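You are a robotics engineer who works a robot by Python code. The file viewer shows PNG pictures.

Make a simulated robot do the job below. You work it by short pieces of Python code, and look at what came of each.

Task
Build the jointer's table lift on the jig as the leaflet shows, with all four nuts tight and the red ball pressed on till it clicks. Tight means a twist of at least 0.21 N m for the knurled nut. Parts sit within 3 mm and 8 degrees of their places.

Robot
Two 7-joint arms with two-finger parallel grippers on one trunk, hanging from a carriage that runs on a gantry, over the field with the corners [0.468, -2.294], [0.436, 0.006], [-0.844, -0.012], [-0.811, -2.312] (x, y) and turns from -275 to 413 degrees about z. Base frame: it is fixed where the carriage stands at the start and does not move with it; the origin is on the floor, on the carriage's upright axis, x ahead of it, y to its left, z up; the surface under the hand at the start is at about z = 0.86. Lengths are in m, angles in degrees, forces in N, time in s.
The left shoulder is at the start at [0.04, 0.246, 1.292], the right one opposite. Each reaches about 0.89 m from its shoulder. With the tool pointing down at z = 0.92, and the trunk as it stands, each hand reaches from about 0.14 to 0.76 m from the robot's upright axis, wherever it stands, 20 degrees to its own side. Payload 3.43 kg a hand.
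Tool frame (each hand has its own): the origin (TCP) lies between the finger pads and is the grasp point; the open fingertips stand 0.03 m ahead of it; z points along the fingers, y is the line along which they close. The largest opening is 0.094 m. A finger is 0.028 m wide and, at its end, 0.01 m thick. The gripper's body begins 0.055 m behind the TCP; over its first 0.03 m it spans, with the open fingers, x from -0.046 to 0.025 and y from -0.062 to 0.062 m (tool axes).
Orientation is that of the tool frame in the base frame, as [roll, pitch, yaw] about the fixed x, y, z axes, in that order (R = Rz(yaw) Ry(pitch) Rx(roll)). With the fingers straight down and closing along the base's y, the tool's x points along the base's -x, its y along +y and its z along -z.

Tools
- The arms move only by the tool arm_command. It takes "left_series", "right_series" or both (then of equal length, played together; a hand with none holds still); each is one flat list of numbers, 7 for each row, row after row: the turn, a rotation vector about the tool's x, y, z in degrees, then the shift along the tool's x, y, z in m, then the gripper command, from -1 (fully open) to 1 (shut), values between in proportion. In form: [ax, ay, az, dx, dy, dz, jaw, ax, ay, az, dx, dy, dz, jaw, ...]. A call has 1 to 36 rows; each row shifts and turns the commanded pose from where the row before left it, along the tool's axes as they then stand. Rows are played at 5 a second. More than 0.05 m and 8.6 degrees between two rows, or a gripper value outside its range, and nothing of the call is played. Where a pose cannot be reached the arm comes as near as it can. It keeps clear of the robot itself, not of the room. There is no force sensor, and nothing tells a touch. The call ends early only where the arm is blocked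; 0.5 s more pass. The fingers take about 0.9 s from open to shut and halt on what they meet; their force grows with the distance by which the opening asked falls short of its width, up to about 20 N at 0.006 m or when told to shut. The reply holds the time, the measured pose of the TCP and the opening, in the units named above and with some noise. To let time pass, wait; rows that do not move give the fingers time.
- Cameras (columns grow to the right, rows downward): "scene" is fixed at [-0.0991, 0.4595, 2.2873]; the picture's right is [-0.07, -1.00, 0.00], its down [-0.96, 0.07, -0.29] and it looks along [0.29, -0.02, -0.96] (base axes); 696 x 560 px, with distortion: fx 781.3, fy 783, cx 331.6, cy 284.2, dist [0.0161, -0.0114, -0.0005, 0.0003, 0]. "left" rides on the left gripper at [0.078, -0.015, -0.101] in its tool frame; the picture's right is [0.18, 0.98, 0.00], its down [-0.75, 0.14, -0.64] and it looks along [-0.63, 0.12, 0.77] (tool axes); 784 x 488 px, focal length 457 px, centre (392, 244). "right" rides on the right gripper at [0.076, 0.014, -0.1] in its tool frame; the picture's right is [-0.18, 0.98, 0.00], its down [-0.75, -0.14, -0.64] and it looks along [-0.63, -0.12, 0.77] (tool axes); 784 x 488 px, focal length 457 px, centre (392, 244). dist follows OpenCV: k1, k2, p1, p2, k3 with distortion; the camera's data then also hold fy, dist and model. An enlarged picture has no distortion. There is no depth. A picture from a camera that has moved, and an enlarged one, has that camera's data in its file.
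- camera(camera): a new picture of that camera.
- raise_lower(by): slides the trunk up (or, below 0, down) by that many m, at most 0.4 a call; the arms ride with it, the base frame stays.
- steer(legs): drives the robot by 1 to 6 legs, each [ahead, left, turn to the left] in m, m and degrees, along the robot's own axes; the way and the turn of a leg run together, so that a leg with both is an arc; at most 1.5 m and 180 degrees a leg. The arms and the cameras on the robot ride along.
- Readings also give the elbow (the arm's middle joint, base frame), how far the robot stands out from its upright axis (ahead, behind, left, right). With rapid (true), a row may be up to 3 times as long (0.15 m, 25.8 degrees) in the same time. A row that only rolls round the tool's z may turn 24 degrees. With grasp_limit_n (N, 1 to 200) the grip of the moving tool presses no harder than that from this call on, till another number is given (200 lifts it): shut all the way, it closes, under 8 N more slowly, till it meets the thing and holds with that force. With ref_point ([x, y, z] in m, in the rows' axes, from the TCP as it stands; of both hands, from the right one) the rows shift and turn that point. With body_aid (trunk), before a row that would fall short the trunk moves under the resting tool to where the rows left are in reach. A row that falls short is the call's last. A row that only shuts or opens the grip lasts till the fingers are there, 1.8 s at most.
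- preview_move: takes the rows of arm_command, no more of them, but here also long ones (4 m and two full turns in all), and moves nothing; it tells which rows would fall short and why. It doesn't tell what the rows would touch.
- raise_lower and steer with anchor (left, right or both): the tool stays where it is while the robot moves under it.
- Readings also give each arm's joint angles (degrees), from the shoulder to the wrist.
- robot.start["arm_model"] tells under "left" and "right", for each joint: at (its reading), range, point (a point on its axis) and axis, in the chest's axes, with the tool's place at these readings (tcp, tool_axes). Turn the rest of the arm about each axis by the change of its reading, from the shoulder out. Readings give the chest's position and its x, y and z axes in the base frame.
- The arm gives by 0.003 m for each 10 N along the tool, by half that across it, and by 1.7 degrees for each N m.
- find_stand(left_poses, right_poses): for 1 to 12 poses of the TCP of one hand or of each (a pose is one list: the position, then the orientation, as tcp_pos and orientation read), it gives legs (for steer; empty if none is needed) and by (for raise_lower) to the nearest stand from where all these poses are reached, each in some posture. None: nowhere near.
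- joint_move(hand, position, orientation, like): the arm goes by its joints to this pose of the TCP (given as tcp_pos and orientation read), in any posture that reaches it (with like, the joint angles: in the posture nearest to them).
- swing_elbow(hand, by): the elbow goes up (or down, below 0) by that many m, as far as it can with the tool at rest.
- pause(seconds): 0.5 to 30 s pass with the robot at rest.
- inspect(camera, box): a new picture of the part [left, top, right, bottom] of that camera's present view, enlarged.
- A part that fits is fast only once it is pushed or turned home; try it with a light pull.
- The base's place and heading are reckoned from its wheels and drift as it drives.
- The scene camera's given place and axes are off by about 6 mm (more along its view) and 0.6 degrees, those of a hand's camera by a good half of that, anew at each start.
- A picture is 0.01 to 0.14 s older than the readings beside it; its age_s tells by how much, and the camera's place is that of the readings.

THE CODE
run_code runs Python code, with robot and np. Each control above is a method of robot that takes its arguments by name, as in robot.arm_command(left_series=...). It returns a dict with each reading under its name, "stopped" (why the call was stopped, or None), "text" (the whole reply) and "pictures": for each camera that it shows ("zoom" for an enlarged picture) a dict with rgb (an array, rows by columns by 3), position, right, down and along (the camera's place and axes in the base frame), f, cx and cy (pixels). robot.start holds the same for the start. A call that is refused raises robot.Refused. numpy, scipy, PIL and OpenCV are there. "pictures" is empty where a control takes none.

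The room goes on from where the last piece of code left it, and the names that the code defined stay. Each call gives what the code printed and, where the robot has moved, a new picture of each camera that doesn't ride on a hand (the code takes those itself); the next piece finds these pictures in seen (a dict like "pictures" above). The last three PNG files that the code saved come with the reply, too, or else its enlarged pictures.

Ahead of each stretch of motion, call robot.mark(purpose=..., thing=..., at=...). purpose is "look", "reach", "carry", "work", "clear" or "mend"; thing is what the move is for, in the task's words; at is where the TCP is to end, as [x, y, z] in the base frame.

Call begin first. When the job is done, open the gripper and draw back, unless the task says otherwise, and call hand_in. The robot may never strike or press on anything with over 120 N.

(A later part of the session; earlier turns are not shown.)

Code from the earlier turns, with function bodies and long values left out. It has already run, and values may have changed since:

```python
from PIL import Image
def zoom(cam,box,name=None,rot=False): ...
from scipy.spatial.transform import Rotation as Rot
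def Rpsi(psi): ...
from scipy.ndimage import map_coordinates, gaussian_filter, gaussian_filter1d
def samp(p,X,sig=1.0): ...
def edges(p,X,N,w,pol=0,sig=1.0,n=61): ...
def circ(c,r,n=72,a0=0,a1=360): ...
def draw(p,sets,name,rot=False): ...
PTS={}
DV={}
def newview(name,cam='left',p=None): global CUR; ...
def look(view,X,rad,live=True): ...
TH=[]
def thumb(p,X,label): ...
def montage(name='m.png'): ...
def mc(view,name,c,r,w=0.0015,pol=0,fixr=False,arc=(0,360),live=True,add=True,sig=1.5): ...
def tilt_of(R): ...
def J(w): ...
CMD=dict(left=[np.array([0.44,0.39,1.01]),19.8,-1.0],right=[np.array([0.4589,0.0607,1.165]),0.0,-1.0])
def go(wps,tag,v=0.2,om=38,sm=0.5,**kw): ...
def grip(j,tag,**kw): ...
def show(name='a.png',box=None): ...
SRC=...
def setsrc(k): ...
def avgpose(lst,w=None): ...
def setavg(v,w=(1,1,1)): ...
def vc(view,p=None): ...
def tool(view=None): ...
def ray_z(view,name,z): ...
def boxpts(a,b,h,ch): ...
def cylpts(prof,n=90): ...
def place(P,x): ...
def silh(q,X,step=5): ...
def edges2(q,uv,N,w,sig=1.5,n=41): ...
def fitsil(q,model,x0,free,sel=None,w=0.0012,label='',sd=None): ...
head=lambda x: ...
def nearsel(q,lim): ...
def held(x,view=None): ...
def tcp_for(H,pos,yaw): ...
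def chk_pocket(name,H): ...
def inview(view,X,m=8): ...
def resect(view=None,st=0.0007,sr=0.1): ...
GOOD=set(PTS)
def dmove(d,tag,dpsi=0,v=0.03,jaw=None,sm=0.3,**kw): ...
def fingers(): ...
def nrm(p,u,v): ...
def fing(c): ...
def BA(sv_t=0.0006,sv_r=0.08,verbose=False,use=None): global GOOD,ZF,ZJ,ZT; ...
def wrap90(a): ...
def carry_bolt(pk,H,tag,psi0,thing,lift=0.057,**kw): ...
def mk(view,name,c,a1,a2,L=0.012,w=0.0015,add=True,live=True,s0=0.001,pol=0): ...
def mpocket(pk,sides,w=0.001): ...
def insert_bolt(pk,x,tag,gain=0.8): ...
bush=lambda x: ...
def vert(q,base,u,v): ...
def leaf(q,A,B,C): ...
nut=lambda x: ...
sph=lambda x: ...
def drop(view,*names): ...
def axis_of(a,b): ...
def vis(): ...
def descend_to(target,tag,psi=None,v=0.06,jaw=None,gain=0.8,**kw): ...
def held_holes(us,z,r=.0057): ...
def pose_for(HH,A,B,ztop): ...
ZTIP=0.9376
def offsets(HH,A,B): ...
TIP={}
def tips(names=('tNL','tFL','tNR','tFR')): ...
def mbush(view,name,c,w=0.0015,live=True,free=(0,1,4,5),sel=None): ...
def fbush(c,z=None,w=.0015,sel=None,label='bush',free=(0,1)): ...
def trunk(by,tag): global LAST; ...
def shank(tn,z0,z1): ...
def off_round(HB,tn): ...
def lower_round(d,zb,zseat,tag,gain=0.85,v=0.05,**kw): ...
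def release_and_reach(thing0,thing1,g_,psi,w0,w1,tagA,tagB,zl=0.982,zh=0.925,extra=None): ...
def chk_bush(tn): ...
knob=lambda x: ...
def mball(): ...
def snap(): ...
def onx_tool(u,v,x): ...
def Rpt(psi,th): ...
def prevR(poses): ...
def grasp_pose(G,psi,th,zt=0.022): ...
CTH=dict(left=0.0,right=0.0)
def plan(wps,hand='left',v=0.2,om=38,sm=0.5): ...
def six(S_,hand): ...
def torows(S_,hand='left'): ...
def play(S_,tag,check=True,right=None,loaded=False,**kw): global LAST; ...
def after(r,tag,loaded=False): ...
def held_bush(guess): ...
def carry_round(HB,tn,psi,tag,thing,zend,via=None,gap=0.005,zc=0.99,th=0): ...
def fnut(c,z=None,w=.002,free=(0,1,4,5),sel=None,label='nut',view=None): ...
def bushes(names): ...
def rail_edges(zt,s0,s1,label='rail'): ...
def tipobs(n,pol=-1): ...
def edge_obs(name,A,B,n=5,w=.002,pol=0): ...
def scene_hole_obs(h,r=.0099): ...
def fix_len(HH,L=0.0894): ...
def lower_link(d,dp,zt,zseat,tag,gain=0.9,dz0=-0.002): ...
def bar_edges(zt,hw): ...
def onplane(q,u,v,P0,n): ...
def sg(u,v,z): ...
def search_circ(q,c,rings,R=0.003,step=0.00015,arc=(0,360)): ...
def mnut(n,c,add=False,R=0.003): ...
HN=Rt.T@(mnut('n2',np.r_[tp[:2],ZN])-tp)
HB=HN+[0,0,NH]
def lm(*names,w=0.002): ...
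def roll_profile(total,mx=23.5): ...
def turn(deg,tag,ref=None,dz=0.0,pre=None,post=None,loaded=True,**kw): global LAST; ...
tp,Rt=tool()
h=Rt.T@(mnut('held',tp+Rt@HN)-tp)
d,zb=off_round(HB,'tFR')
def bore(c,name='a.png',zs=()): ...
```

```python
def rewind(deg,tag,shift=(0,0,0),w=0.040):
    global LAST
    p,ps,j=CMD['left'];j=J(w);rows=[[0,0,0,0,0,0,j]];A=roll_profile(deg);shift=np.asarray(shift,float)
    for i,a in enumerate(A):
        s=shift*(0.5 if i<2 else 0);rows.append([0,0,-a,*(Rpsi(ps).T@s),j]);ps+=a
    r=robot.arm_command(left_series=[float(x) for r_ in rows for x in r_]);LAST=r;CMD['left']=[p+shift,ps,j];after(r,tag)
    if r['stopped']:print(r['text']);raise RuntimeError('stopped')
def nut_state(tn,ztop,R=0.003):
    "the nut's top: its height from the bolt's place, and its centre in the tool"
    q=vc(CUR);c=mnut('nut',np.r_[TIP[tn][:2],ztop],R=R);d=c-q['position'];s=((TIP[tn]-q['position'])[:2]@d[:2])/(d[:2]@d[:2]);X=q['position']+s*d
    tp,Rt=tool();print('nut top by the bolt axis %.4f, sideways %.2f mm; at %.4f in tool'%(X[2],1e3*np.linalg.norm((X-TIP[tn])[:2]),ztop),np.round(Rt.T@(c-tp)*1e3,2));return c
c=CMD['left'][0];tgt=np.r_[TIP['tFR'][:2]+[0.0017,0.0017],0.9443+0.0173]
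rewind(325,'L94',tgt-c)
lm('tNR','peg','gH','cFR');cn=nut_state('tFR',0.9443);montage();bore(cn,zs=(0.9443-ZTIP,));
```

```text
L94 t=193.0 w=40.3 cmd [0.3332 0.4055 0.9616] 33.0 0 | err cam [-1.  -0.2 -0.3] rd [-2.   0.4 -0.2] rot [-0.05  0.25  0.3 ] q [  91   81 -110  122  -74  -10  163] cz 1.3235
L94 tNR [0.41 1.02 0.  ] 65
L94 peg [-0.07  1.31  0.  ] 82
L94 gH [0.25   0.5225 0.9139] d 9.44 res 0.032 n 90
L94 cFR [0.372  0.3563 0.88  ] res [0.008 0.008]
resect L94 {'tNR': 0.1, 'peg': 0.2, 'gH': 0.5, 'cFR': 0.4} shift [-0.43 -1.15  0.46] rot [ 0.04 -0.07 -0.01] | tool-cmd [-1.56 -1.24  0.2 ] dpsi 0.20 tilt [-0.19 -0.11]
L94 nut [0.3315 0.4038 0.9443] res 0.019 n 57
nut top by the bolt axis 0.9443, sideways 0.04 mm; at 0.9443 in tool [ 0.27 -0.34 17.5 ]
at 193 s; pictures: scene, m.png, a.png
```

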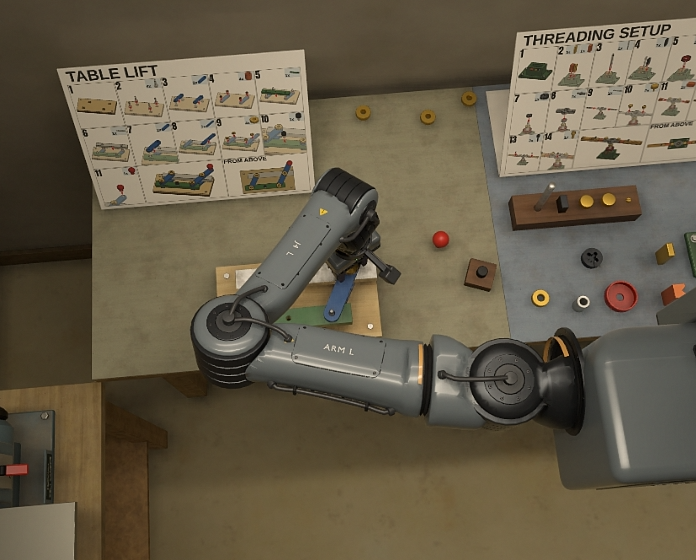

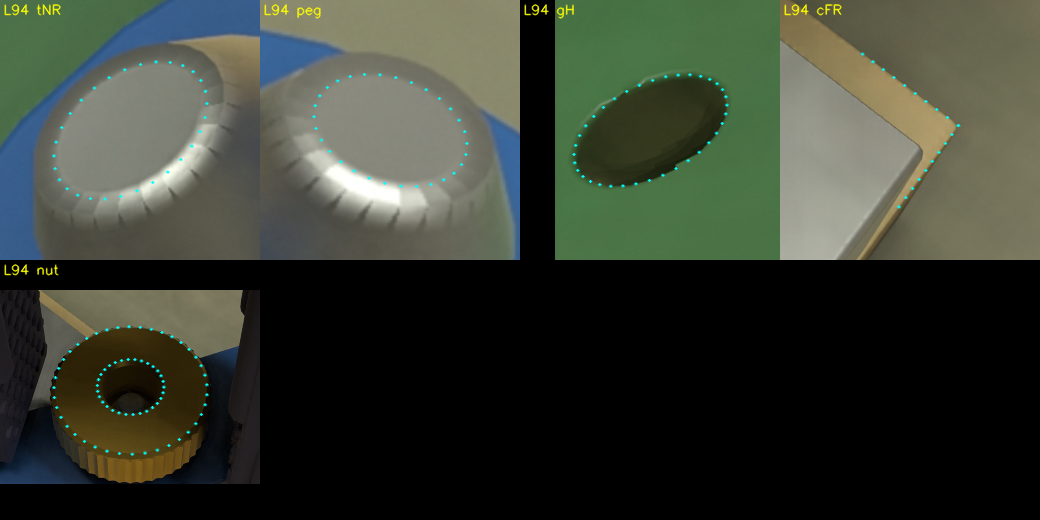

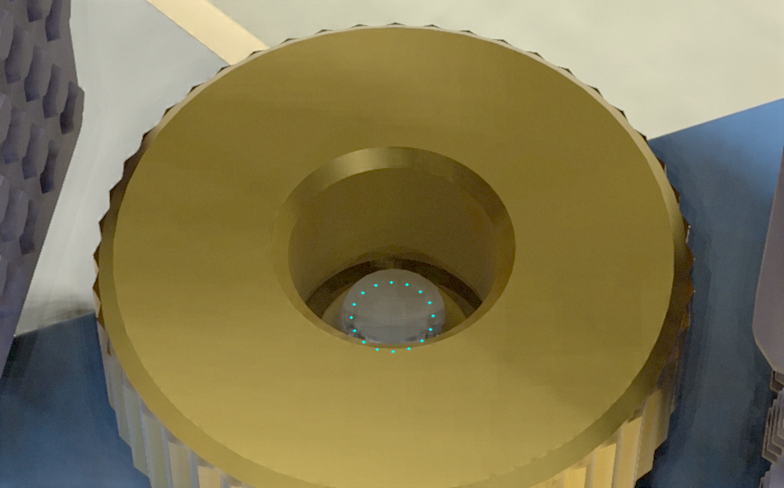

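```python
def tip_depth(c,lo=-0.002,hi=0.009):
    q=look(CUR,c,.008);d=c-q['position'];az=np.degrees(np.arctan2(d[1],d[0]));zs=np.arange(lo,hi,0.00005);sc=[]
    for z in zs:
        X,N=circ(c-[0,0,z],.00265,30,az-60,az+60);a=np.log(samp(q,X+N*.0001,1.5)+10);b=np.log(samp(q,X-N*.0001,1.5)+10);sc.append(np.sqrt(np.linalg.norm(a-b,axis=-1)).mean())
    z=zs[np.argmax(sc)];im=(np.clip((q['rgb']/255.)**0.55*1.25,0,1)*255).astype(np.uint8)
    thumb(dict(q,rgb=im),np.r_[circ(c-[0,0,z],.00265,14,az-60,az+60)[0],circ(c,.00622,12)[0]],CUR+' tip');print('tip depth %.2f mm'%(z*1e3));return z
def lag():
    s=SRC[CUR];e=[Rot.from_matrix(s[k][1]@s['cmd'][1].T).as_rotvec(degrees=True)[2] for k in('cam','rd')]+[Rot.from_matrix(tool()[1]@s['cmd'][1].T).as_rotvec(degrees=True)[2]]
    print('yaw lag cam/reading/resected',np.round(e,2));return e
tip_depth(cn)
turn(325,'L95',dz=0.0014,pre=[(np.zeros(3),1)])
lm('tNR','peg','gH');cn=nut_state('tFR',0.9429);tip_depth(cn);lag();montage()
```

```text
tip depth 6.10 mm
L95 t=197.2 w=28.7 cmd [0.3332 0.4055 0.9602] -292.0 0 | err cam [-2.2 -0.3  0.3] rd [-1.6 -0.9  0.1] rot [-0.05  0.35  0.02] q [  97   80 -117  122  -72  -10 -162] cz 1.3235
L95 tNR [-0.51  0.79  0.  ] 70
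L95 peg [-0.64  0.56  0.  ] 73
L95 gH [0.2493 0.5222 0.9139] d 9.41 res 0.028 n 90
resect L95 {'tNR': 0.1, 'peg': 0.1, 'gH': 0.2} shift [ 0.48 -0.64  0.07] rot [ 0.01 -0.01 -0.08] | tool-cmd [-1.39 -1.3   0.24] dpsi 0.07 tilt [-0.3  -0.08]
L95 nut [0.3316 0.4036 0.9429] res 0.037 n 59
nut top by the bolt axis 0.9427, sideways 0.20 mm; at 0.9429 in tool [ 0.53 -0.17 17.54]
tip depth 4.60 mm
yaw lag cam/reading/resected [ 0.04 -0.    0.07]
at 197 s; pictures: scene, m.png
```

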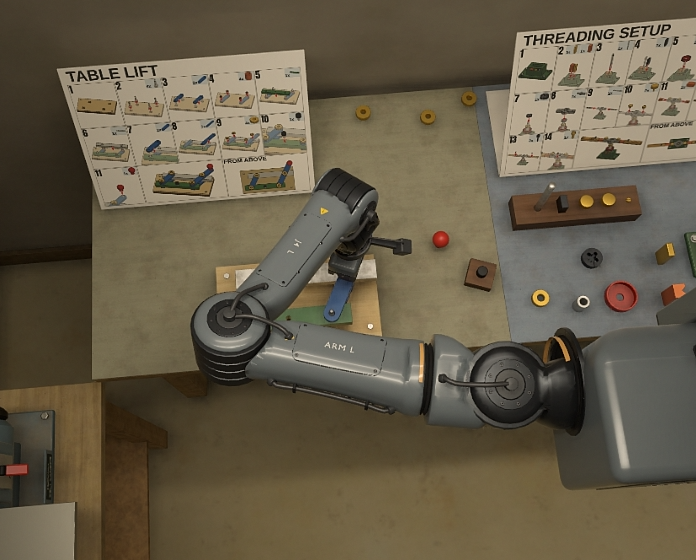

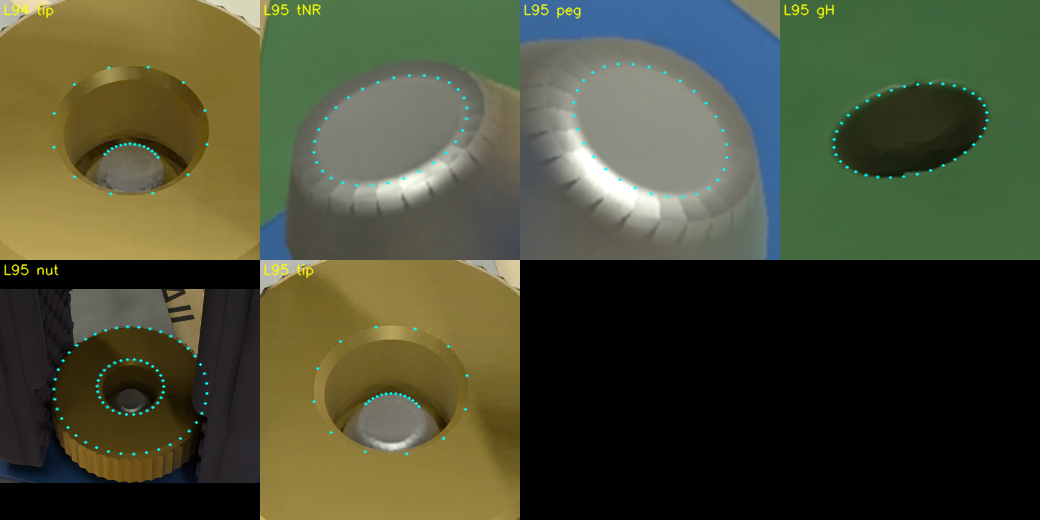

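```python
def cycle(tn,k,ztop,marks0,marks1,deg=325,back=325,dz=0.0014,lim=0.0012):
    rewind(back,'L%d'%k);lm(*marks0);cn=nut_state(tn,ztop);tip_depth(cn);tp,Rt=tool();e=cn-tp;e[2]=0
    TH.clear();pre=[(np.zeros(3),1)]
    if np.linalg.norm(e)>lim:
        assert np.linalg.norm(e)<0.004;pre=[(e*0.8,None)]+pre;print('recentre',e*1e3)
    turn(deg,'L%d'%(k+1),dz=dz,pre=pre);lm(*marks1);cn=nut_state(tn,ztop-dz);z=tip_depth(cn);lag();return z
M0=('tNR','peg','cFR');M1=('tNR','peg','gH')
cycle('tFR',96,0.9428,M0,M1);montage()
```

```text
L96 t=201.4 w=39.5 cmd [0.3332 0.4055 0.9602] 33.0 0 | err cam [-2.7 -1.2 -0.5] rd [-1.6 -1.   0.2] rot [0.   0.07 0.3 ] q [  90   81 -110  122  -73  -10  163] cz 1.3244
L96 tNR [-0.01 -0.23  0.  ] 66
L96 peg [-0.69  0.14  0.  ] 81
L96 cFR [0.3714 0.355  0.88  ] res [0.011 0.005]
resect L96 {'tNR': 0.1, 'peg': 0.2, 'cFR': 0.9} shift [ 0.05 -0.32  0.49] rot [-0.05  0.01  0.02] | tool-cmd [-1.61 -1.12  0.43] dpsi 0.23 tilt [-0.03  0.05]
L96 nut [0.3316 0.4039 0.9428] res 0.042 n 74
nut top by the bolt axis 0.9430, sideways 0.05 mm; at 0.9428 in tool [ 0.26 -0.48 17.83]
tip depth 4.75 mm
L97 t=205.6 w=28.8 cmd [0.3332 0.4055 0.9588] -292.0 0 | err cam [-1.8 -0.9  0.8] rd [-2.6  0.6 -0.7] rot [-0.06  0.16 -0.2 ] q [  96   81 -117  122  -72  -10 -163] cz 1.3244
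L97 tNR [-0.5  0.7  0. ] 67
L97 peg [-0.92  0.91  0.  ] 74
L97 gH [0.2485 0.5226 0.9139] d 9.41 res 0.028 n 90
resect L97 {'tNR': 0.4, 'peg': 0.1, 'gH': 3.2} shift [ 0.21 -0.73  0.56] rot [ 0.1  -0.16 -0.01] | tool-cmd [-1.67 -1.14  0.45] dpsi -0.29 tilt [-0.06 -0.19]
L97 nut [0.3315 0.4039 0.9414] res 0.037 n 62
nut top by the bolt axis 0.9416, sideways 0.03 mm; at 0.9414 in tool [ 0.35 -0.18 17.86]
tip depth 3.25 mm
yaw lag cam/reading/resected [-0.19 -0.2  -0.29]
at 206 s; pictures: scene, m.png
```

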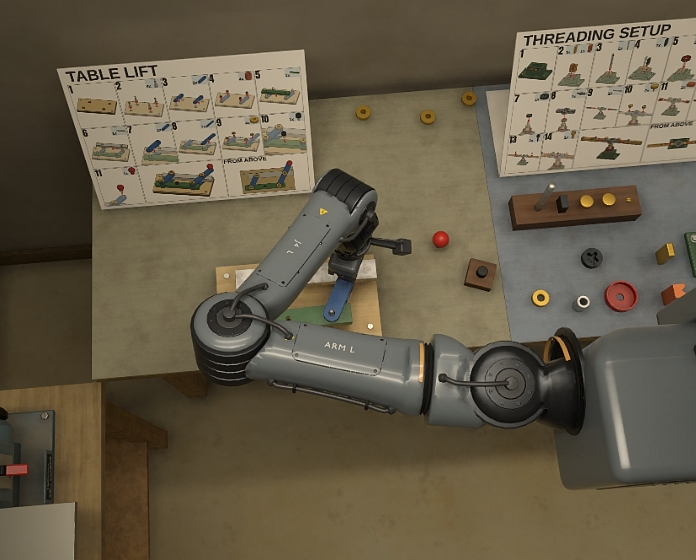

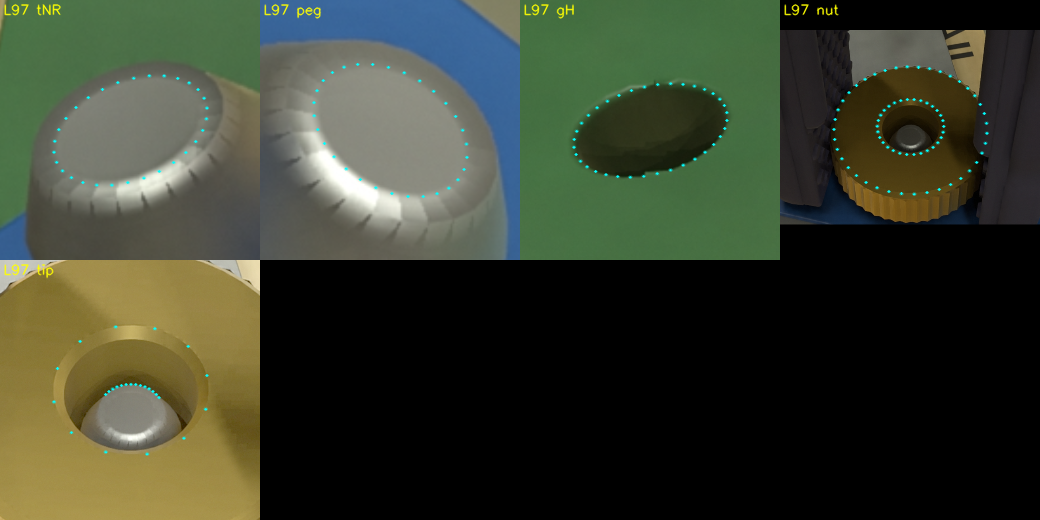

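```python
cycle('tFR',98,0.9414,M0,('tNR','peg'));montage()
```

```text
L98 t=210.0 w=39.8 cmd [0.3332 0.4055 0.9588] 33.0 0 | err cam [-2.8  0.2  1.2] rd [-2.5  0.9 -0.3] rot [0.2  0.16 0.21] q [  87   81 -106  122  -74  -11  163] cz 1.3248
L98 tNR [-0.5   0.36  0.  ] 69
L98 peg [-1.    0.96  0.  ] 80
L98 cFR [0.3711 0.3556 0.88  ] res [0.006 0.007]
resect L98 {'tNR': 0.1, 'peg': 0.4, 'cFR': 1.7} shift [ 0.42 -0.98  0.43] rot [-0.07 -0.03  0.1 ] | tool-cmd [-1.56 -0.54  0.88] dpsi 0.07 tilt [-0.11  0.24]
L98 nut [0.3316 0.4039 0.9414] res 0.028 n 65
nut top by the bolt axis 0.9416, sideways 0.00 mm; at 0.9414 in tool [ 0.6  -0.94 18.28]
tip depth 3.40 mm
L99 t=214.6 w=29.2 cmd [0.3332 0.4055 0.9574] -292.0 0 | err cam [-1.7 -1.7  1. ] rd [-2.  -0.   0.8] rot [ 0.16  0.19 -0.05] q [  88   81 -109  122  -73  -11 -163] cz 1.3262
L99 tNR [-0.54  0.33  0.  ] 72
L99 peg [-0.44  0.31  0.  ] 76
resect L99 {'tNR': 0.0, 'peg': 0.0} shift [ 0.4  -0.25 -0.04] rot [ 0.01 -0.03  0.  ] | tool-cmd [-1.39 -1.15  0.82] dpsi -0.07 tilt [-0.17  0.15]
L99 nut [0.3317 0.4037 0.94  ] res 0.031 n 65
nut top by the bolt axis 0.9399, sideways 0.22 mm; at 0.9400 in tool [ 0.65 -0.21 18.22]
tip depth 1.95 mm
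yaw lag cam/reading/resected [-0.01 -0.1  -0.07]
at 215 s; pictures: scene, m.png
```

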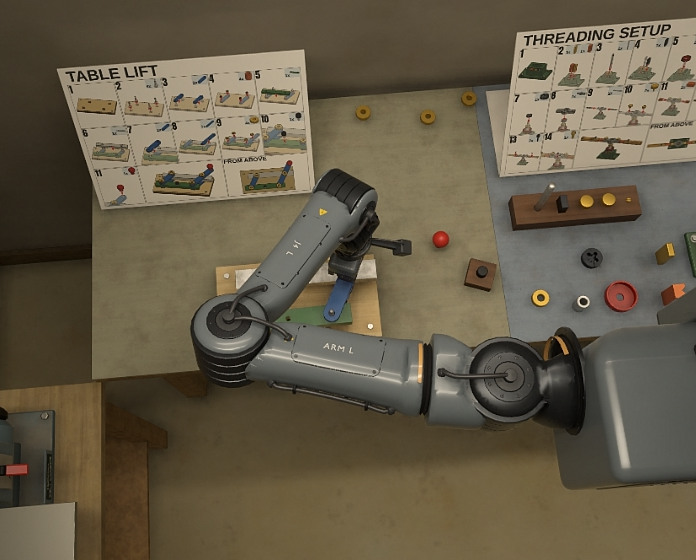

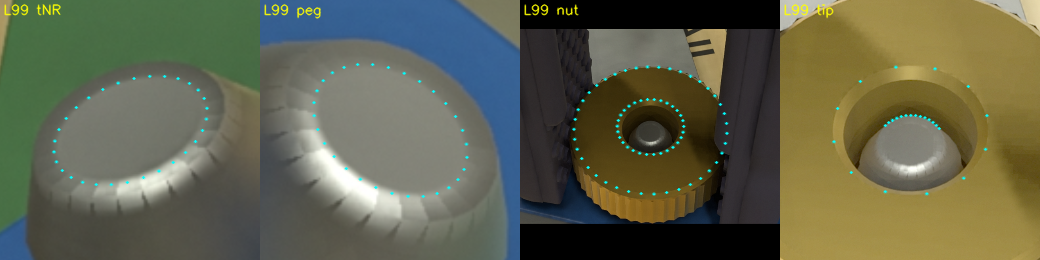

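```python
cycle('tFR',100,0.9400,M0,(),deg=1,back=325) if False else None
rewind(325,'L100',(0,-0.0003,0));lm(*M0);cn=nut_state('tFR',0.9400);tip_depth(cn);TH.clear()
turn(150,'L101',dz=0.0006,pre=[(np.zeros(3),1)]);cn=nut_state('tFR',0.9394);tip_depth(cn);lag();montage();show('a.png');vis()
```

```text
L100 t=218.9 w=40.1 cmd [0.3332 0.4052 0.9574] 33.0 0 | err cam [-1.1 -0.6  0.4] rd [-1.7 -0.2  0.5] rot [0.03 0.21 0.2 ] q [  84   81 -104  122  -74  -11  162] cz 1.3247
L100 tNR [0.27 0.54 0.  ] 68
L100 peg [-0.05  0.81  0.  ] 79
L100 cFR [0.372  0.3554 0.88  ] res [0.008 0.005]
resect L100 {'tNR': 0.1, 'peg': 0.4, 'cFR': 1.8} shift [-0.25 -0.94  0.21] rot [-0.05  0.02  0.04] | tool-cmd [-1.34 -1.18  0.64] dpsi 0.14 tilt [-0.16  0.09]
L100 nut [0.3317 0.404  0.94  ] res 0.038 n 67
nut top by the bolt axis 0.9404, sideways 0.04 mm; at 0.9400 in tool [ 0.12 -0.03 18.04]
tip depth 2.05 mm
L101 t=221.8 w=29.1 cmd [0.3332 0.4052 0.9568] -117.0 0 | err cam [ 0.8 -0.2  0.6] rd [-2.7 -0.6  0.4] rot [-0.03 -0.03  0.04] q [  86   81 -106  122  -73  -11   12] cz 1.3258
L101 nut [0.3319 0.4045 0.9394] res 0.035 n 63
nut top by the bolt axis 0.9383, sideways 0.21 mm; at 0.9394 in tool [-0.41 -0.18 17.88]
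tip depth 1.30 mm
yaw lag cam/reading/resected [ 0.08 -0.    0.04]
{'pFR': [390, 369], 'pNR': [621, 405], 'cFR': [273, 295], 'cNR': [582, 218], 'tNR': [697, 330], 'tFR': [390, 287], 'uA': [238, 217], 'uB': [306, 130], 'rNR': [395, 216], 'rFR': [311, 235], 'qNR': [635, 269], 'qFR': [552, 290], 'peg': [162, 257]}
at 222 s; pictures: scene, m.png, a.png
```

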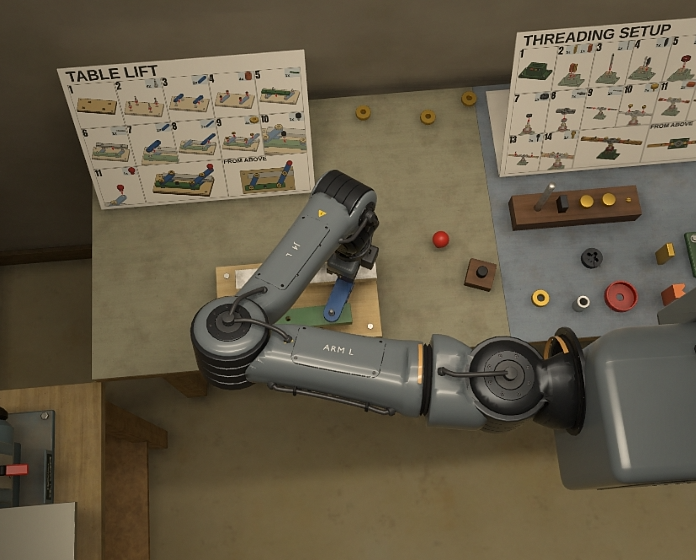

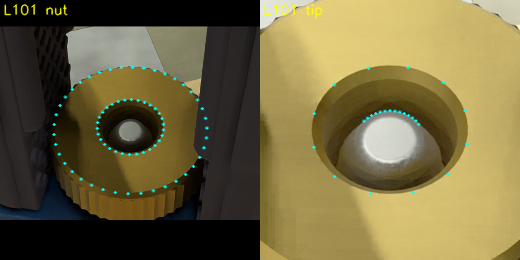

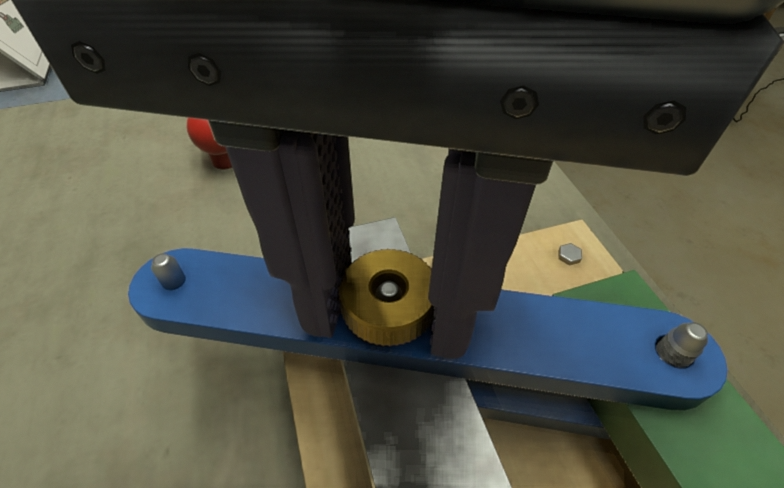

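```python
def knurl(c,N=None):
    "phase of the knurl's teeth in the tool frame (degrees of the nut)"
    tp,Rt=tool();q=look(CUR,c-[0,0,.004],.018);a=np.radians(np.arange(-42,42,0.2));u,v=Rt[:,0],Rt[:,1]
    I=0
    for dz in np.linspace(.002,.008,13):
        X=c+0.0148*(np.cos(a)[:,None]*u+np.sin(a)[:,None]*v)-[0,0,dz];I=I+np.log(samp(q,X,1.0).sum(-1)+20)
    I=I-gaussian_filter1d(I,25);g=np.abs(np.gradient(I));g=g-g.mean();w_=np.hanning(len(a))
    if N is None:
        Ns=np.arange(30,70);sp=[abs((I*w_*np.exp(-1j*n*a)).sum()) for n in Ns];N=Ns[np.argmax(sp)]
    # outline of the teeth at the lower rim
    X=c+0.0149*(np.cos(a)[:,None]*u+np.sin(a)[:,None]*v)-[0,0,.0098];Nn=np.cos(a)[:,None]*u+np.sin(a)[:,None]*v
    s,gg=edges(q,X,Nn,.0012,-1,1.0);s=s-gaussian_filter1d(s,25);f=(s*w_*np.exp(-1j*N*a)).sum()/w_.sum()*2
    ph=(-np.angle(f)/N*180/np.pi)%(360/N);print('teeth',N,'phase %.2f deg amp %.3f mm'%(ph,abs(f)*1e3));return ph
knurl(cn)
turn(70,'L102',dz=0.0002);cn=nut_state('tFR',0.9391);tip_depth(cn);lag();knurl(cn);montage();show('a.png')
```

```text
teeth 50 phase 3.60 deg amp 0.073 mm
L102 t=223.2 w=29.5 cmd [0.3332 0.4052 0.9566] -187.0 0 | err cam [ 1.3 -1.1 -0.3] rd [-1.1 -1.8  0.6] rot [-0.06 -0.15  0.22] q [  89   81 -109  122  -72  -11  -57] cz 1.3252
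L102 nut [0.3313 0.4042 0.9391] res 0.038 n 68
nut top by the bolt axis 0.9394, sideways 0.38 mm; at 0.9391 in tool [-2.08 -0.21 17.63]
tip depth 1.35 mm
yaw lag cam/reading/resected [0.24 0.2  0.22]
teeth 44 phase 3.75 deg amp 0.108 mm
at 223 s; pictures: scene, m.png, a.png
```

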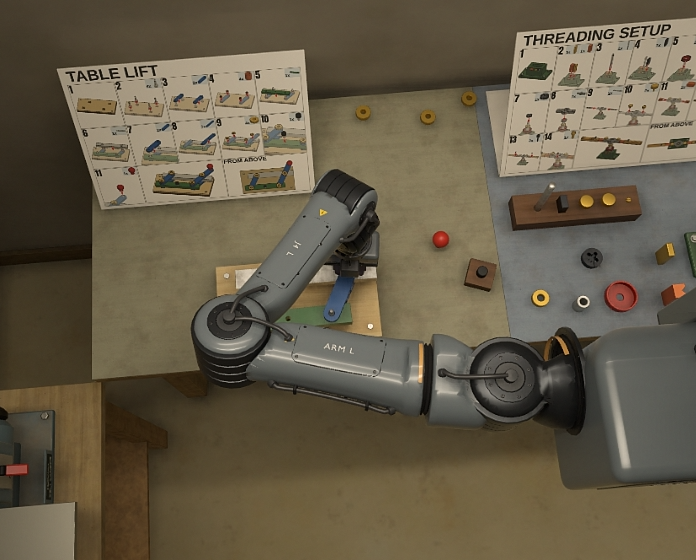

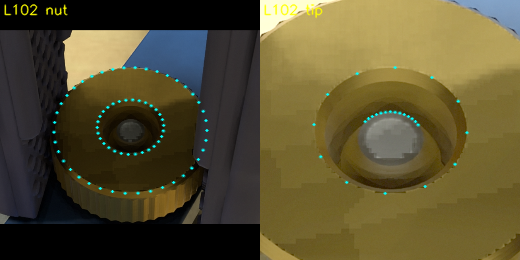

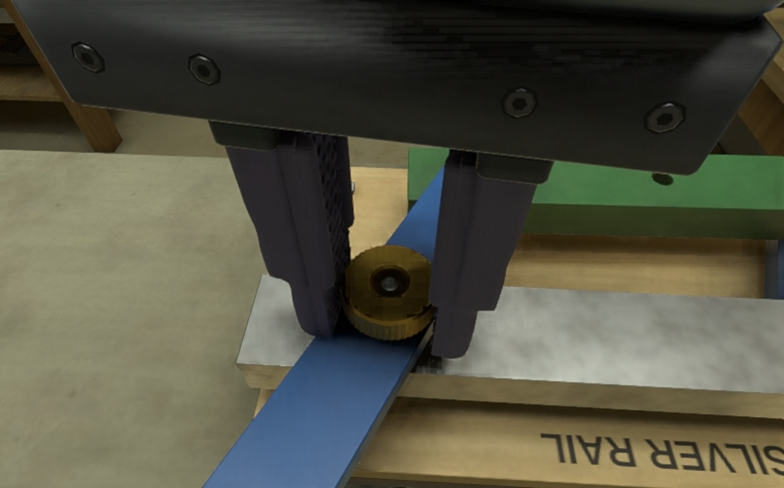

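```python
vis();lm('gH','qFR','rNR',w=.002);lag();cn=nut_state('tFR',0.9392)
q=look(CUR,cn-[0,0,.004],.018);im=(np.clip((q['rgb']/255.)**0.55*1.25,0,1)*255).astype(np.uint8);tp,Rt=tool()
a=np.radians(np.arange(-45,46,7.5));draw(dict(q,rgb=im),[cn+0.015*(np.cos(a)[:,None]*Rt[:,0]+np.sin(a)[:,None]*Rt[:,1])-[0,0,z] for z in(.001,.0098)],'a.png',True)
for N in(44,46,48,50):knurl(cn,N)
montage();print(LAST['text'])
```

```text
{'pFR': [390, 366], 'pNR': [476, 223], 'cFR': [242, 466], 'cNR': [314, 166], 'tNR': [496, 130], 'tFR': [389, 284], 'rNR': [260, 276], 'rFR': [234, 365], 'qNR': [408, 147], 'qFR': [404, 199], 'gH': [661, 179]}
L102 gH [0.2493 0.522  0.9139] d 9.38 res 0.042 n 86
L102 qFR [0.2703 0.4075 0.9139] res [0.029 0.025]
L102 rNR [0.3152 0.3551 0.9139] res [0.235 0.023]
resect L102 {'gH': 1.3, 'qFR': 4.3, 'rNR': 1.8} shift [-0.42 -0.61  0.02] rot [ 0.01 -0.01  0.18] | tool-cmd [-0.32 -2.07  0.15] dpsi 0.07 tilt [ 0.17 -0.18]
yaw lag cam/reading/resected [0.24 0.2  0.07]
L102 nut [0.331  0.4036 0.9392] res 0.035 n 66
nut top by the bolt axis 0.9399, sideways 0.22 mm; at 0.9392 in tool [-1.98 -0.24 17.54]
teeth 44 phase 3.90 deg amp 0.111 mm
teeth 46 phase 3.71 deg amp 0.130 mm
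teeth 48 phase 3.56 deg amp 0.116 mm
teeth 50 phase 3.44 deg amp 0.076 mm
time: 223.2
left_tcp_pos: [0.3321, 0.4034, 0.9572]
left_orientation: [180.0, -0.2, -6.8]
left_gripper_width: 0.0295
left_joint angles: [88.7, 80.9, -109.2, 121.8, -72.4, -10.8, -57.4]
left_elbow: [0.1233, 0.5744, 1.3154]
right_tcp_pos: [0.3801, -0.2492, 1.1945]
right_orientation: [-180.0, 0.0, 160.0]
right_gripper_width: 0.0941
right_joint angles: [157.0, 37.0, -147.3, 130.2, -53.7, 32.9, -172.5]
right_elbow: [0.1751, -0.438, 1.5757]
left joints allow a turn about the tool's z of: [110.0, -230.0]
trunk travel left (down, up): [-0.558, 0.223]
robot x, y, heading: [0.0017, -0.0016, 0.2]
stands out: [0.437, 0.094, 0.649, 0.517]
chest position: [-0.0, -0.0006, 1.3252]
chest axes: [[1.0, -0.0001, 0.0001], [0.0001, 1.0, -0.0004], [-0.0001, 0.0004, 1.0]]
at 223 s; pictures: a.png, m.png
```

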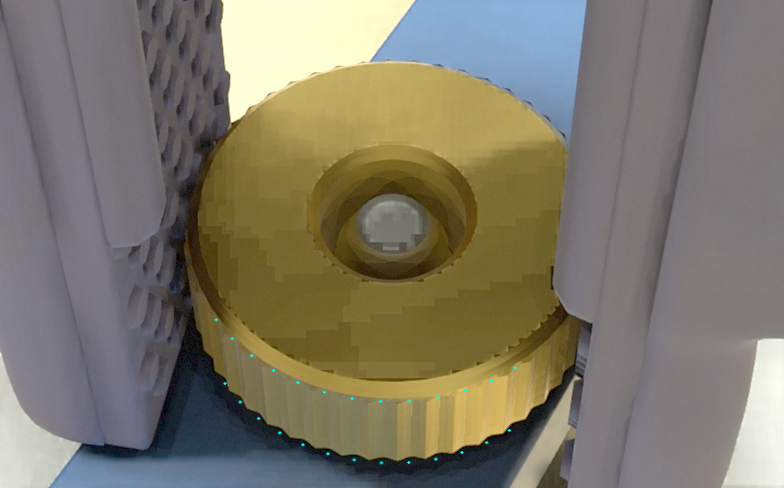

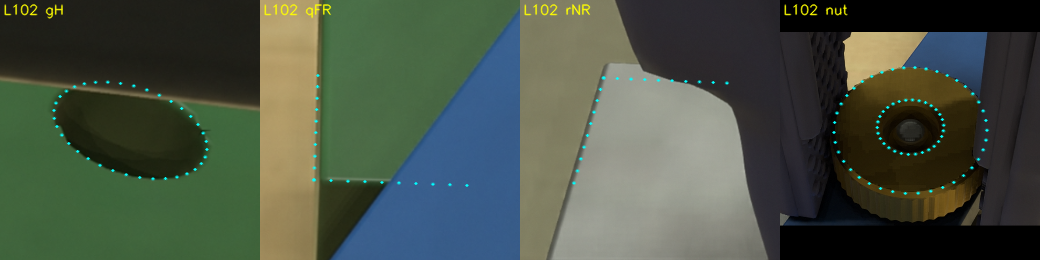

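```python
drop(CUR,'gH','qFR','rNR');DV.pop(CUR,None)
turn(58.7,'L103',ref=np.array([-0.0015,0,0]));cn=nut_state('tFR',0.9392);tip_depth(cn);lag();knurl(cn,46);montage();show('a.png');vis()
```

```text
L103 t=224.3 w=29.6 cmd [0.3323 0.404  0.9566] -245.7 0 | err cam [-0.4 -1.2 -0.4] rd [-1.7  0.5  0.6] rot [-0.02 -0.17  0.57] q [  87   81 -107  122  -73  -11 -116] cz 1.3252
L103 nut [0.3309 0.405  0.9392] res 0.028 n 55
nut top by the bolt axis 0.9410, sideways 0.22 mm; at 0.9392 in tool [-1.31 -0.22 17.52]
tip depth 1.35 mm
yaw lag cam/reading/resected [0.53 0.6  0.57]
teeth 46 phase 5.87 deg amp 0.128 mm
{'l1R': [658, 80], 'l1L': [711, 42], 'l2R': [579, 36], 'l3L': [534, 10], 'l3R': [479, 45], 'pFR': [389, 369], 'pNL': [458, 84], 'pNR': [304, 224], 'pFL': [544, 158], 'cFL': [654, 108], 'tFL': [575, 66], 'cNR': [98, 311], 'cNL': [444, 40], 'tNR': [285, 131], 'tFR': [389, 289], 'uC': [703, 204], 'rNR': [247, 417], 'rFL': [625, 78], 'rNL': [565, 59], 'qNR': [206, 206], 'qFR': [266, 243], 'qFL': [511, 24], 'qNL': [463, 10], 'gH': [392, 95]}
at 224 s; pictures: scene, m.png, a.png
```

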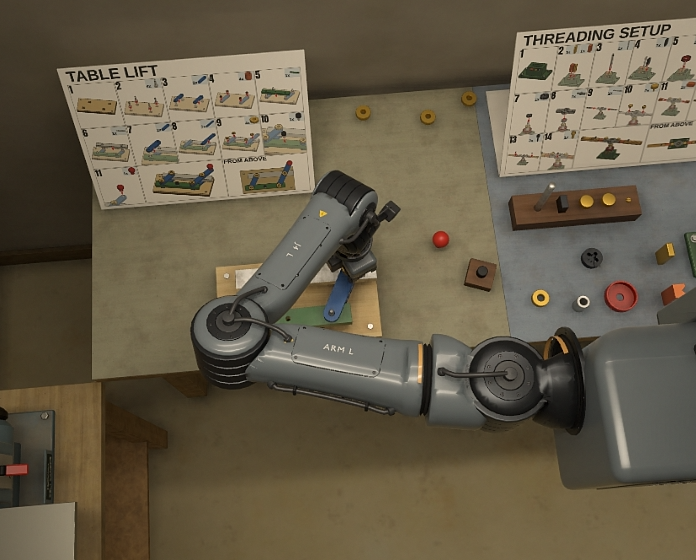

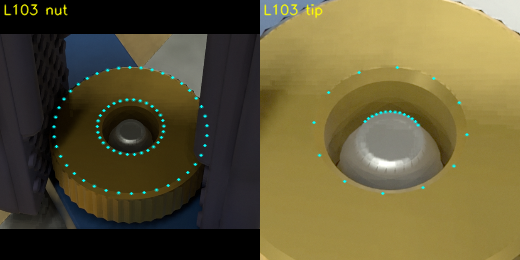

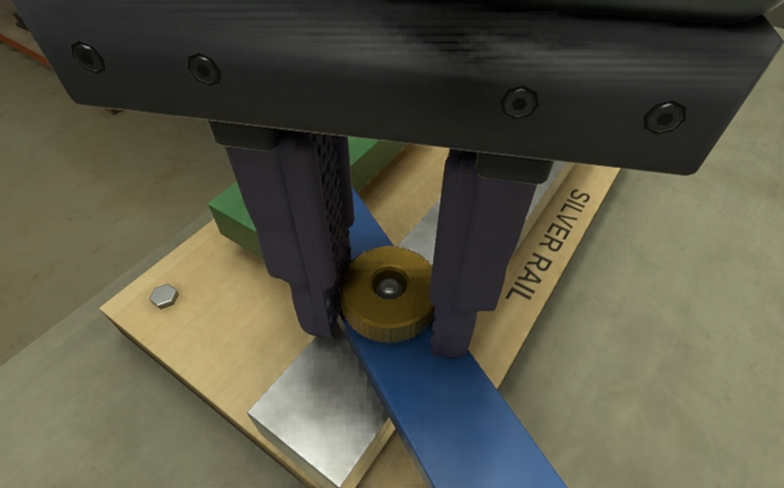

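```python
lm('cNR',w=.002);l0=lag();c=CMD['left'][0]
robot.mark(purpose='clear',thing='first knurled nut',at=[c[0],c[1],0.988])
grip(J(0.044),'L104',loaded=True);lm('cNR',w=.002);l1=lag();print('spring back',np.array(l0)-l1,'N m',(np.mean(l0)-np.mean(l1))/1.7)
cn=nut_state('tFR',0.9392);tip_depth(cn);knurl(cn,46);TH.clear()
g_=PTS['n3'].copy()
robot.mark(purpose='reach',thing='second knurled nut',at=[g_[0],g_[1],0.89])
wp=[(np.r_[c[:2],0.988],CMD['left'][1]+25,None,0.12),([0.56,0.275,0.985],-8,None),(np.r_[g_[:2],0.972]+[-0.025,0.012,0],0,None),(np.r_[g_[:2],0.928],None,None,0.12)]
S_=plan(wp+[(np.r_[g_[:2],0.889],None,None,0.1)],om=105);t=robot.preview_move(left_series=torows(S_).ravel().tolist())['text'];print(t)
assert 'every row' in t
go(wp,'L105',om=105);show('a.png');vis()
SG=vc('S',zoom('scene',[210,215,400,368],'c.png'))
```

```text
L103 cNR [0.2112 0.3536 0.88  ] res [0.011 0.008]
resect L103 {'cNR': 0.2} shift [ 0.29 -0.65 -0.32] rot [ 0.05  0.02 -0.03] | tool-cmd [-0.75 -1.11 -0.28] dpsi 0.60 tilt [ 0.21 -0.07]
yaw lag cam/reading/resected [0.53 0.6  0.6 ]
L104 t=225.0 w=44.2 cmd [0.3323 0.404  0.9566] -245.7 0 | err cam [-1.2 -2.9 -0.4] rd [-2.4 -1.3 -0.5] rot [-0.05 -0.09  0.11] q [  87   81 -107  122  -73  -11 -116] cz 1.3252
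L104 cNR [0.211  0.3529 0.88  ] res [0.01  0.006]
resect L104 {'cNR': 0.1} shift [ 0.39 -0.13 -0.38] rot [ 0.03 -0.02 -0.02] | tool-cmd [-1.36 -2.25 -0.88] dpsi 0.11 tilt [ 0.14 -0.06]
yaw lag cam/reading/resected [0.12 0.1  0.11]
spring back [0.4171 0.5    0.49  ] N m 0.27590158832252637
L104 nut [0.3312 0.404  0.9392] res 0.041 n 47
nut top by the bolt axis 0.9397, sideways 0.14 mm; at 0.9392 in tool [-1.96 -1.1  16.52]
tip depth 1.40 mm
teeth 46 phase 5.55 deg amp 0.126 mm
every row is in reach
Traceback (most recent call last):
  File "code121", line 11, in <module>
    go(wp,'L105',om=105);show('a.png');vis()
    ~~^^^^^^^^^^^^^^^^^^
  File "code19", line 50, in go
    def go(wps,tag,v=0.2,om=38,sm=0.5,**kw): return play(plan(wps,'left',v,om,sm),tag,**kw)
                                                    ~~~~^^^^^^^^^^^^^^^^^^^^^^^^^^^^^^^^^^^
  File "code76", line 33, in play
    r=robot.arm_command(**a,**kw)
Refused: row 2 steps farther than a row can; nothing moved
at 225 s; pictures: scene, 870_zoom.png, 871_zoom.png, 872_zoom.png
```

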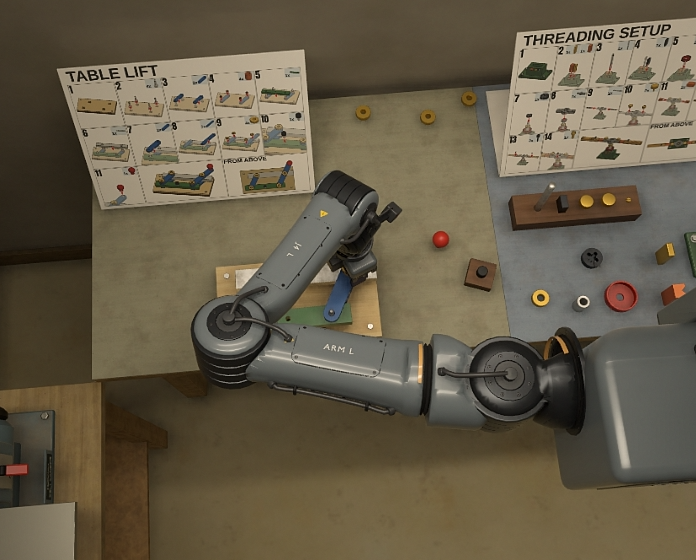

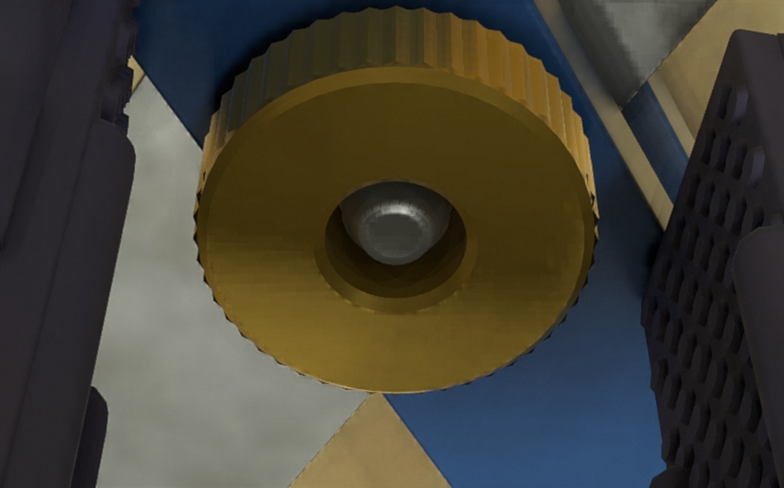

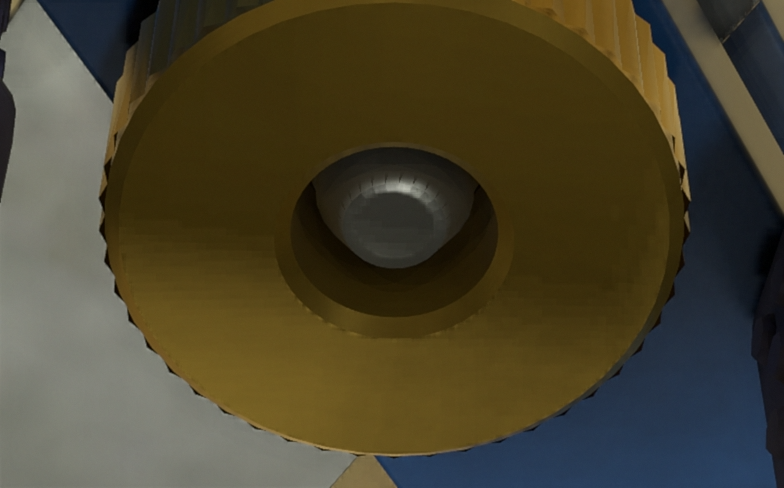

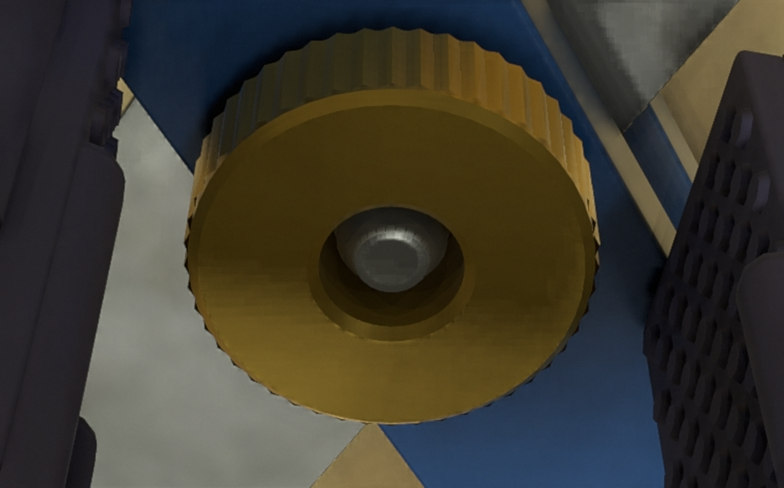

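```python
c=CMD['left'][0];ps0=CMD['left'][1];ps1=-100
def spread(wps,ps1,th1=None,v=0.2,om=41,sm=0.5,hold0=0.0,hold1=0.0):
    "follow the way points while the hand turns evenly to ps1 over the whole way"
    P=[CMD['left'][0]]+[np.asarray(w_[0],float) for w_ in wps];T=np.array([np.linalg.norm(P[i+1]-P[i])/(w_[2] if len(w_)>2 else v) for i,w_ in enumerate(wps)])
    wt=T.copy();wt[0]*=1-hold0;wt[-1]*=1-hold1;f=np.cumsum(wt)/wt.sum();p0,t0_=CMD['left'][1],CTH['left'];th1=t0_ if th1 is None else th1
    return [(w_[0],(p0+(ps1-p0)*f[i],t0_+(th1-t0_)*f[i]),w_[1],w_[2] if len(w_)>2 else v) for i,w_ in enumerate(wps)]
wp=spread([(np.r_[c[:2],0.988],None,0.1),(np.r_[g_[:2],0.975]+[-0.025,0.012,0],None),(np.r_[g_[:2],0.928],None,0.12)],ps1,hold1=0.5)
S_=plan(wp+[(np.r_[g_[:2],0.889],None,None,0.1)],om=41);t=robot.preview_move(left_series=torows(S_).ravel().tolist())['text'];print(t,len(S_))
assert 'every row' in t
go(wp,'L105',om=41);show('a.png');vis()
SG=vc('S',zoom('scene',[210,215,400,368],'c.png'))
```

```text
every row is in reach 23
L105 t=229.7 w=44.2 cmd [0.6567 0.2205 0.928 ] -100.0 0 | err cam [-0.5  0.8 -0. ] rd [-1.8  0.4 -0.3] rot [-0.2  -0.08 -0.05] q [  82    6 -114   24  -72   19   13] cz 1.3259
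{'sR': [545, 219], 'n3': [386, 344], 'n4': [314, 180]}
at 230 s; pictures: scene, a.png, c.png
```

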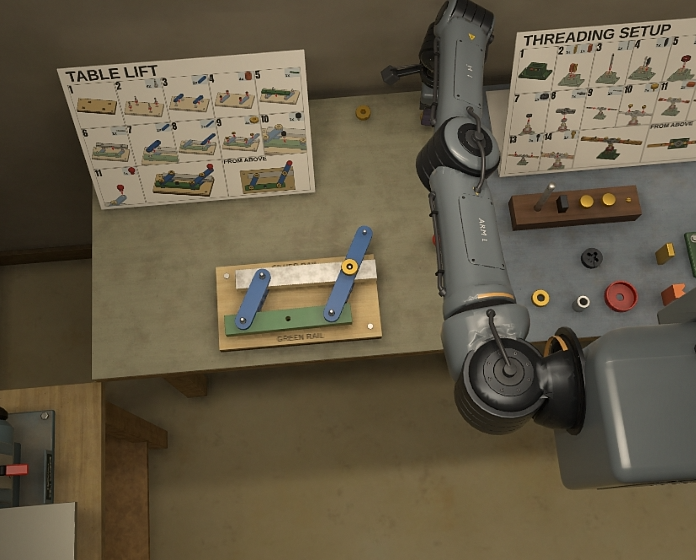

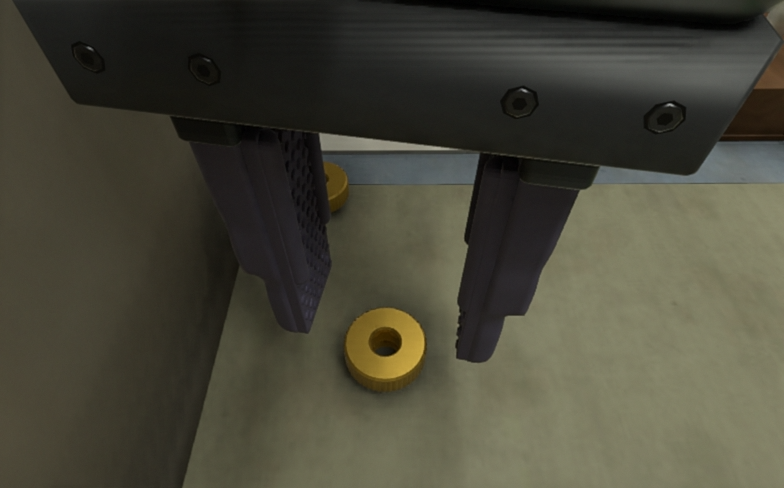

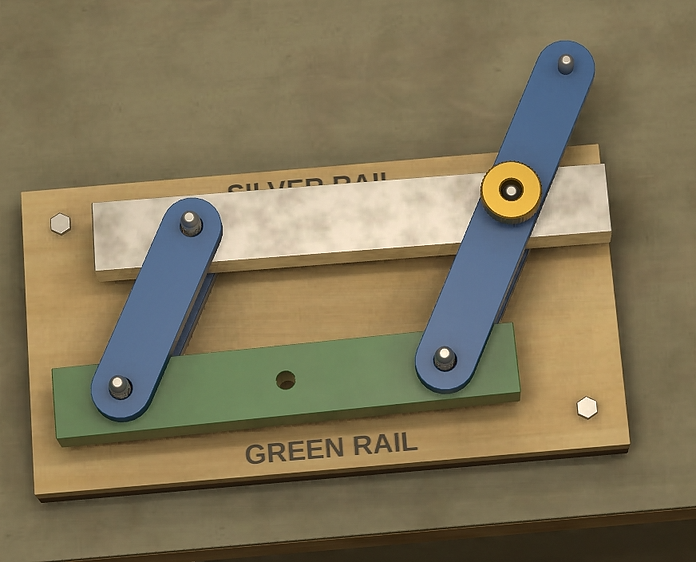

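```python
import inspect as _i
TIP0={k:v.copy() for k,v in TIP.items()}
TH.clear()
tips(('tNL','tFL','tNR'))
for k in TIP:print(k,np.round(TIP[k],4),np.round((TIP[k]-TIP0[k])*1e3,2))
c3=mnut('n3',PTS['n3'],False)
montage()
```

```text
S tNL [0.248  0.6028 0.9376] d 4.46 res 0.056 n 90
S tFL [0.3294 0.5642 0.9376] d 4.48 res 0.076 n 90
S tNR [0.2511 0.4431 0.9376] d 4.40 res 0.074 n 90
tNL [0.248  0.6028 0.9376] [-0.33  0.09  0.  ]
tFL [0.3294 0.5642 0.9376] [0.03 0.25 0.  ]
tNR [0.2511 0.4431 0.9376] [-0.08  0.17  0.  ]
tFR [0.3315 0.4038 0.9376] [0. 0. 0.]
L105 n3 [0.6569 0.2197 0.8734] res 0.033 n 68
at 230 s; pictures: m.png
```

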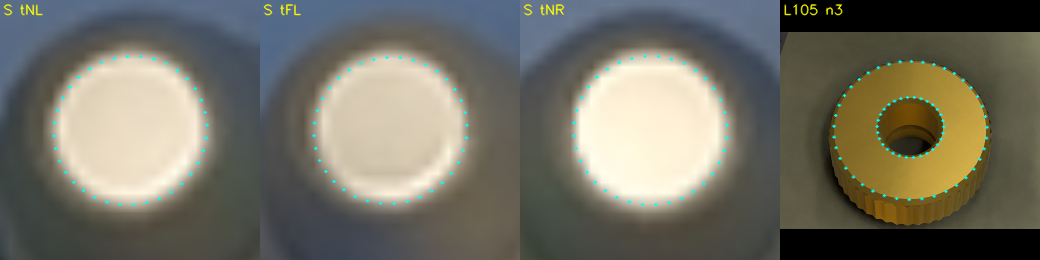

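```python
print(PTS['gH'],PTS['peg'],GOOD)
TH.clear()
g=mc('S','gH',PTS['gH'].copy(),.0048,.0012,0,add=False)
pg=mc('S','peg',PTS['peg'].copy(),.0019,.001,-1,add=False)
montage()
Image.fromarray(robot.camera(camera='scene')['pictures']['scene']['rgb']).resize((1392,1120),Image.LANCZOS).save('s.png')
show('a.png')
```

```text
[0.2497 0.5214 0.9139] [0.3987 0.371  0.9368] {'cNL', 'tNL', 'cFR', 'qFL', 'n3', 'qNL', 'pNL', 'cFL', 'uC', 'ball', 'rFL', 'n2', 'l3L', 'qFR', 'tFR', 'rNR', 'uA', 'rFR', 'tNR', 'pFR', 'uB', 'b4tip', 'b2tip', 'l2L', 'tFL', 'rNL', 'b3tip', 'cNR', 'lkE', 'l1L', 'qNR', 'b1tip', 'pNR', 'l2R', 'peg', 'pFL', 'l1R', 'l3R', 'gH'}
S gH [0.2491 0.5221 0.9139] d 9.82 res 0.082 n 90
S peg [0.3986 0.3713 0.9368] d 4.02 res 0.082 n 89
at 230 s; pictures: m.png, s.png, a.png
```

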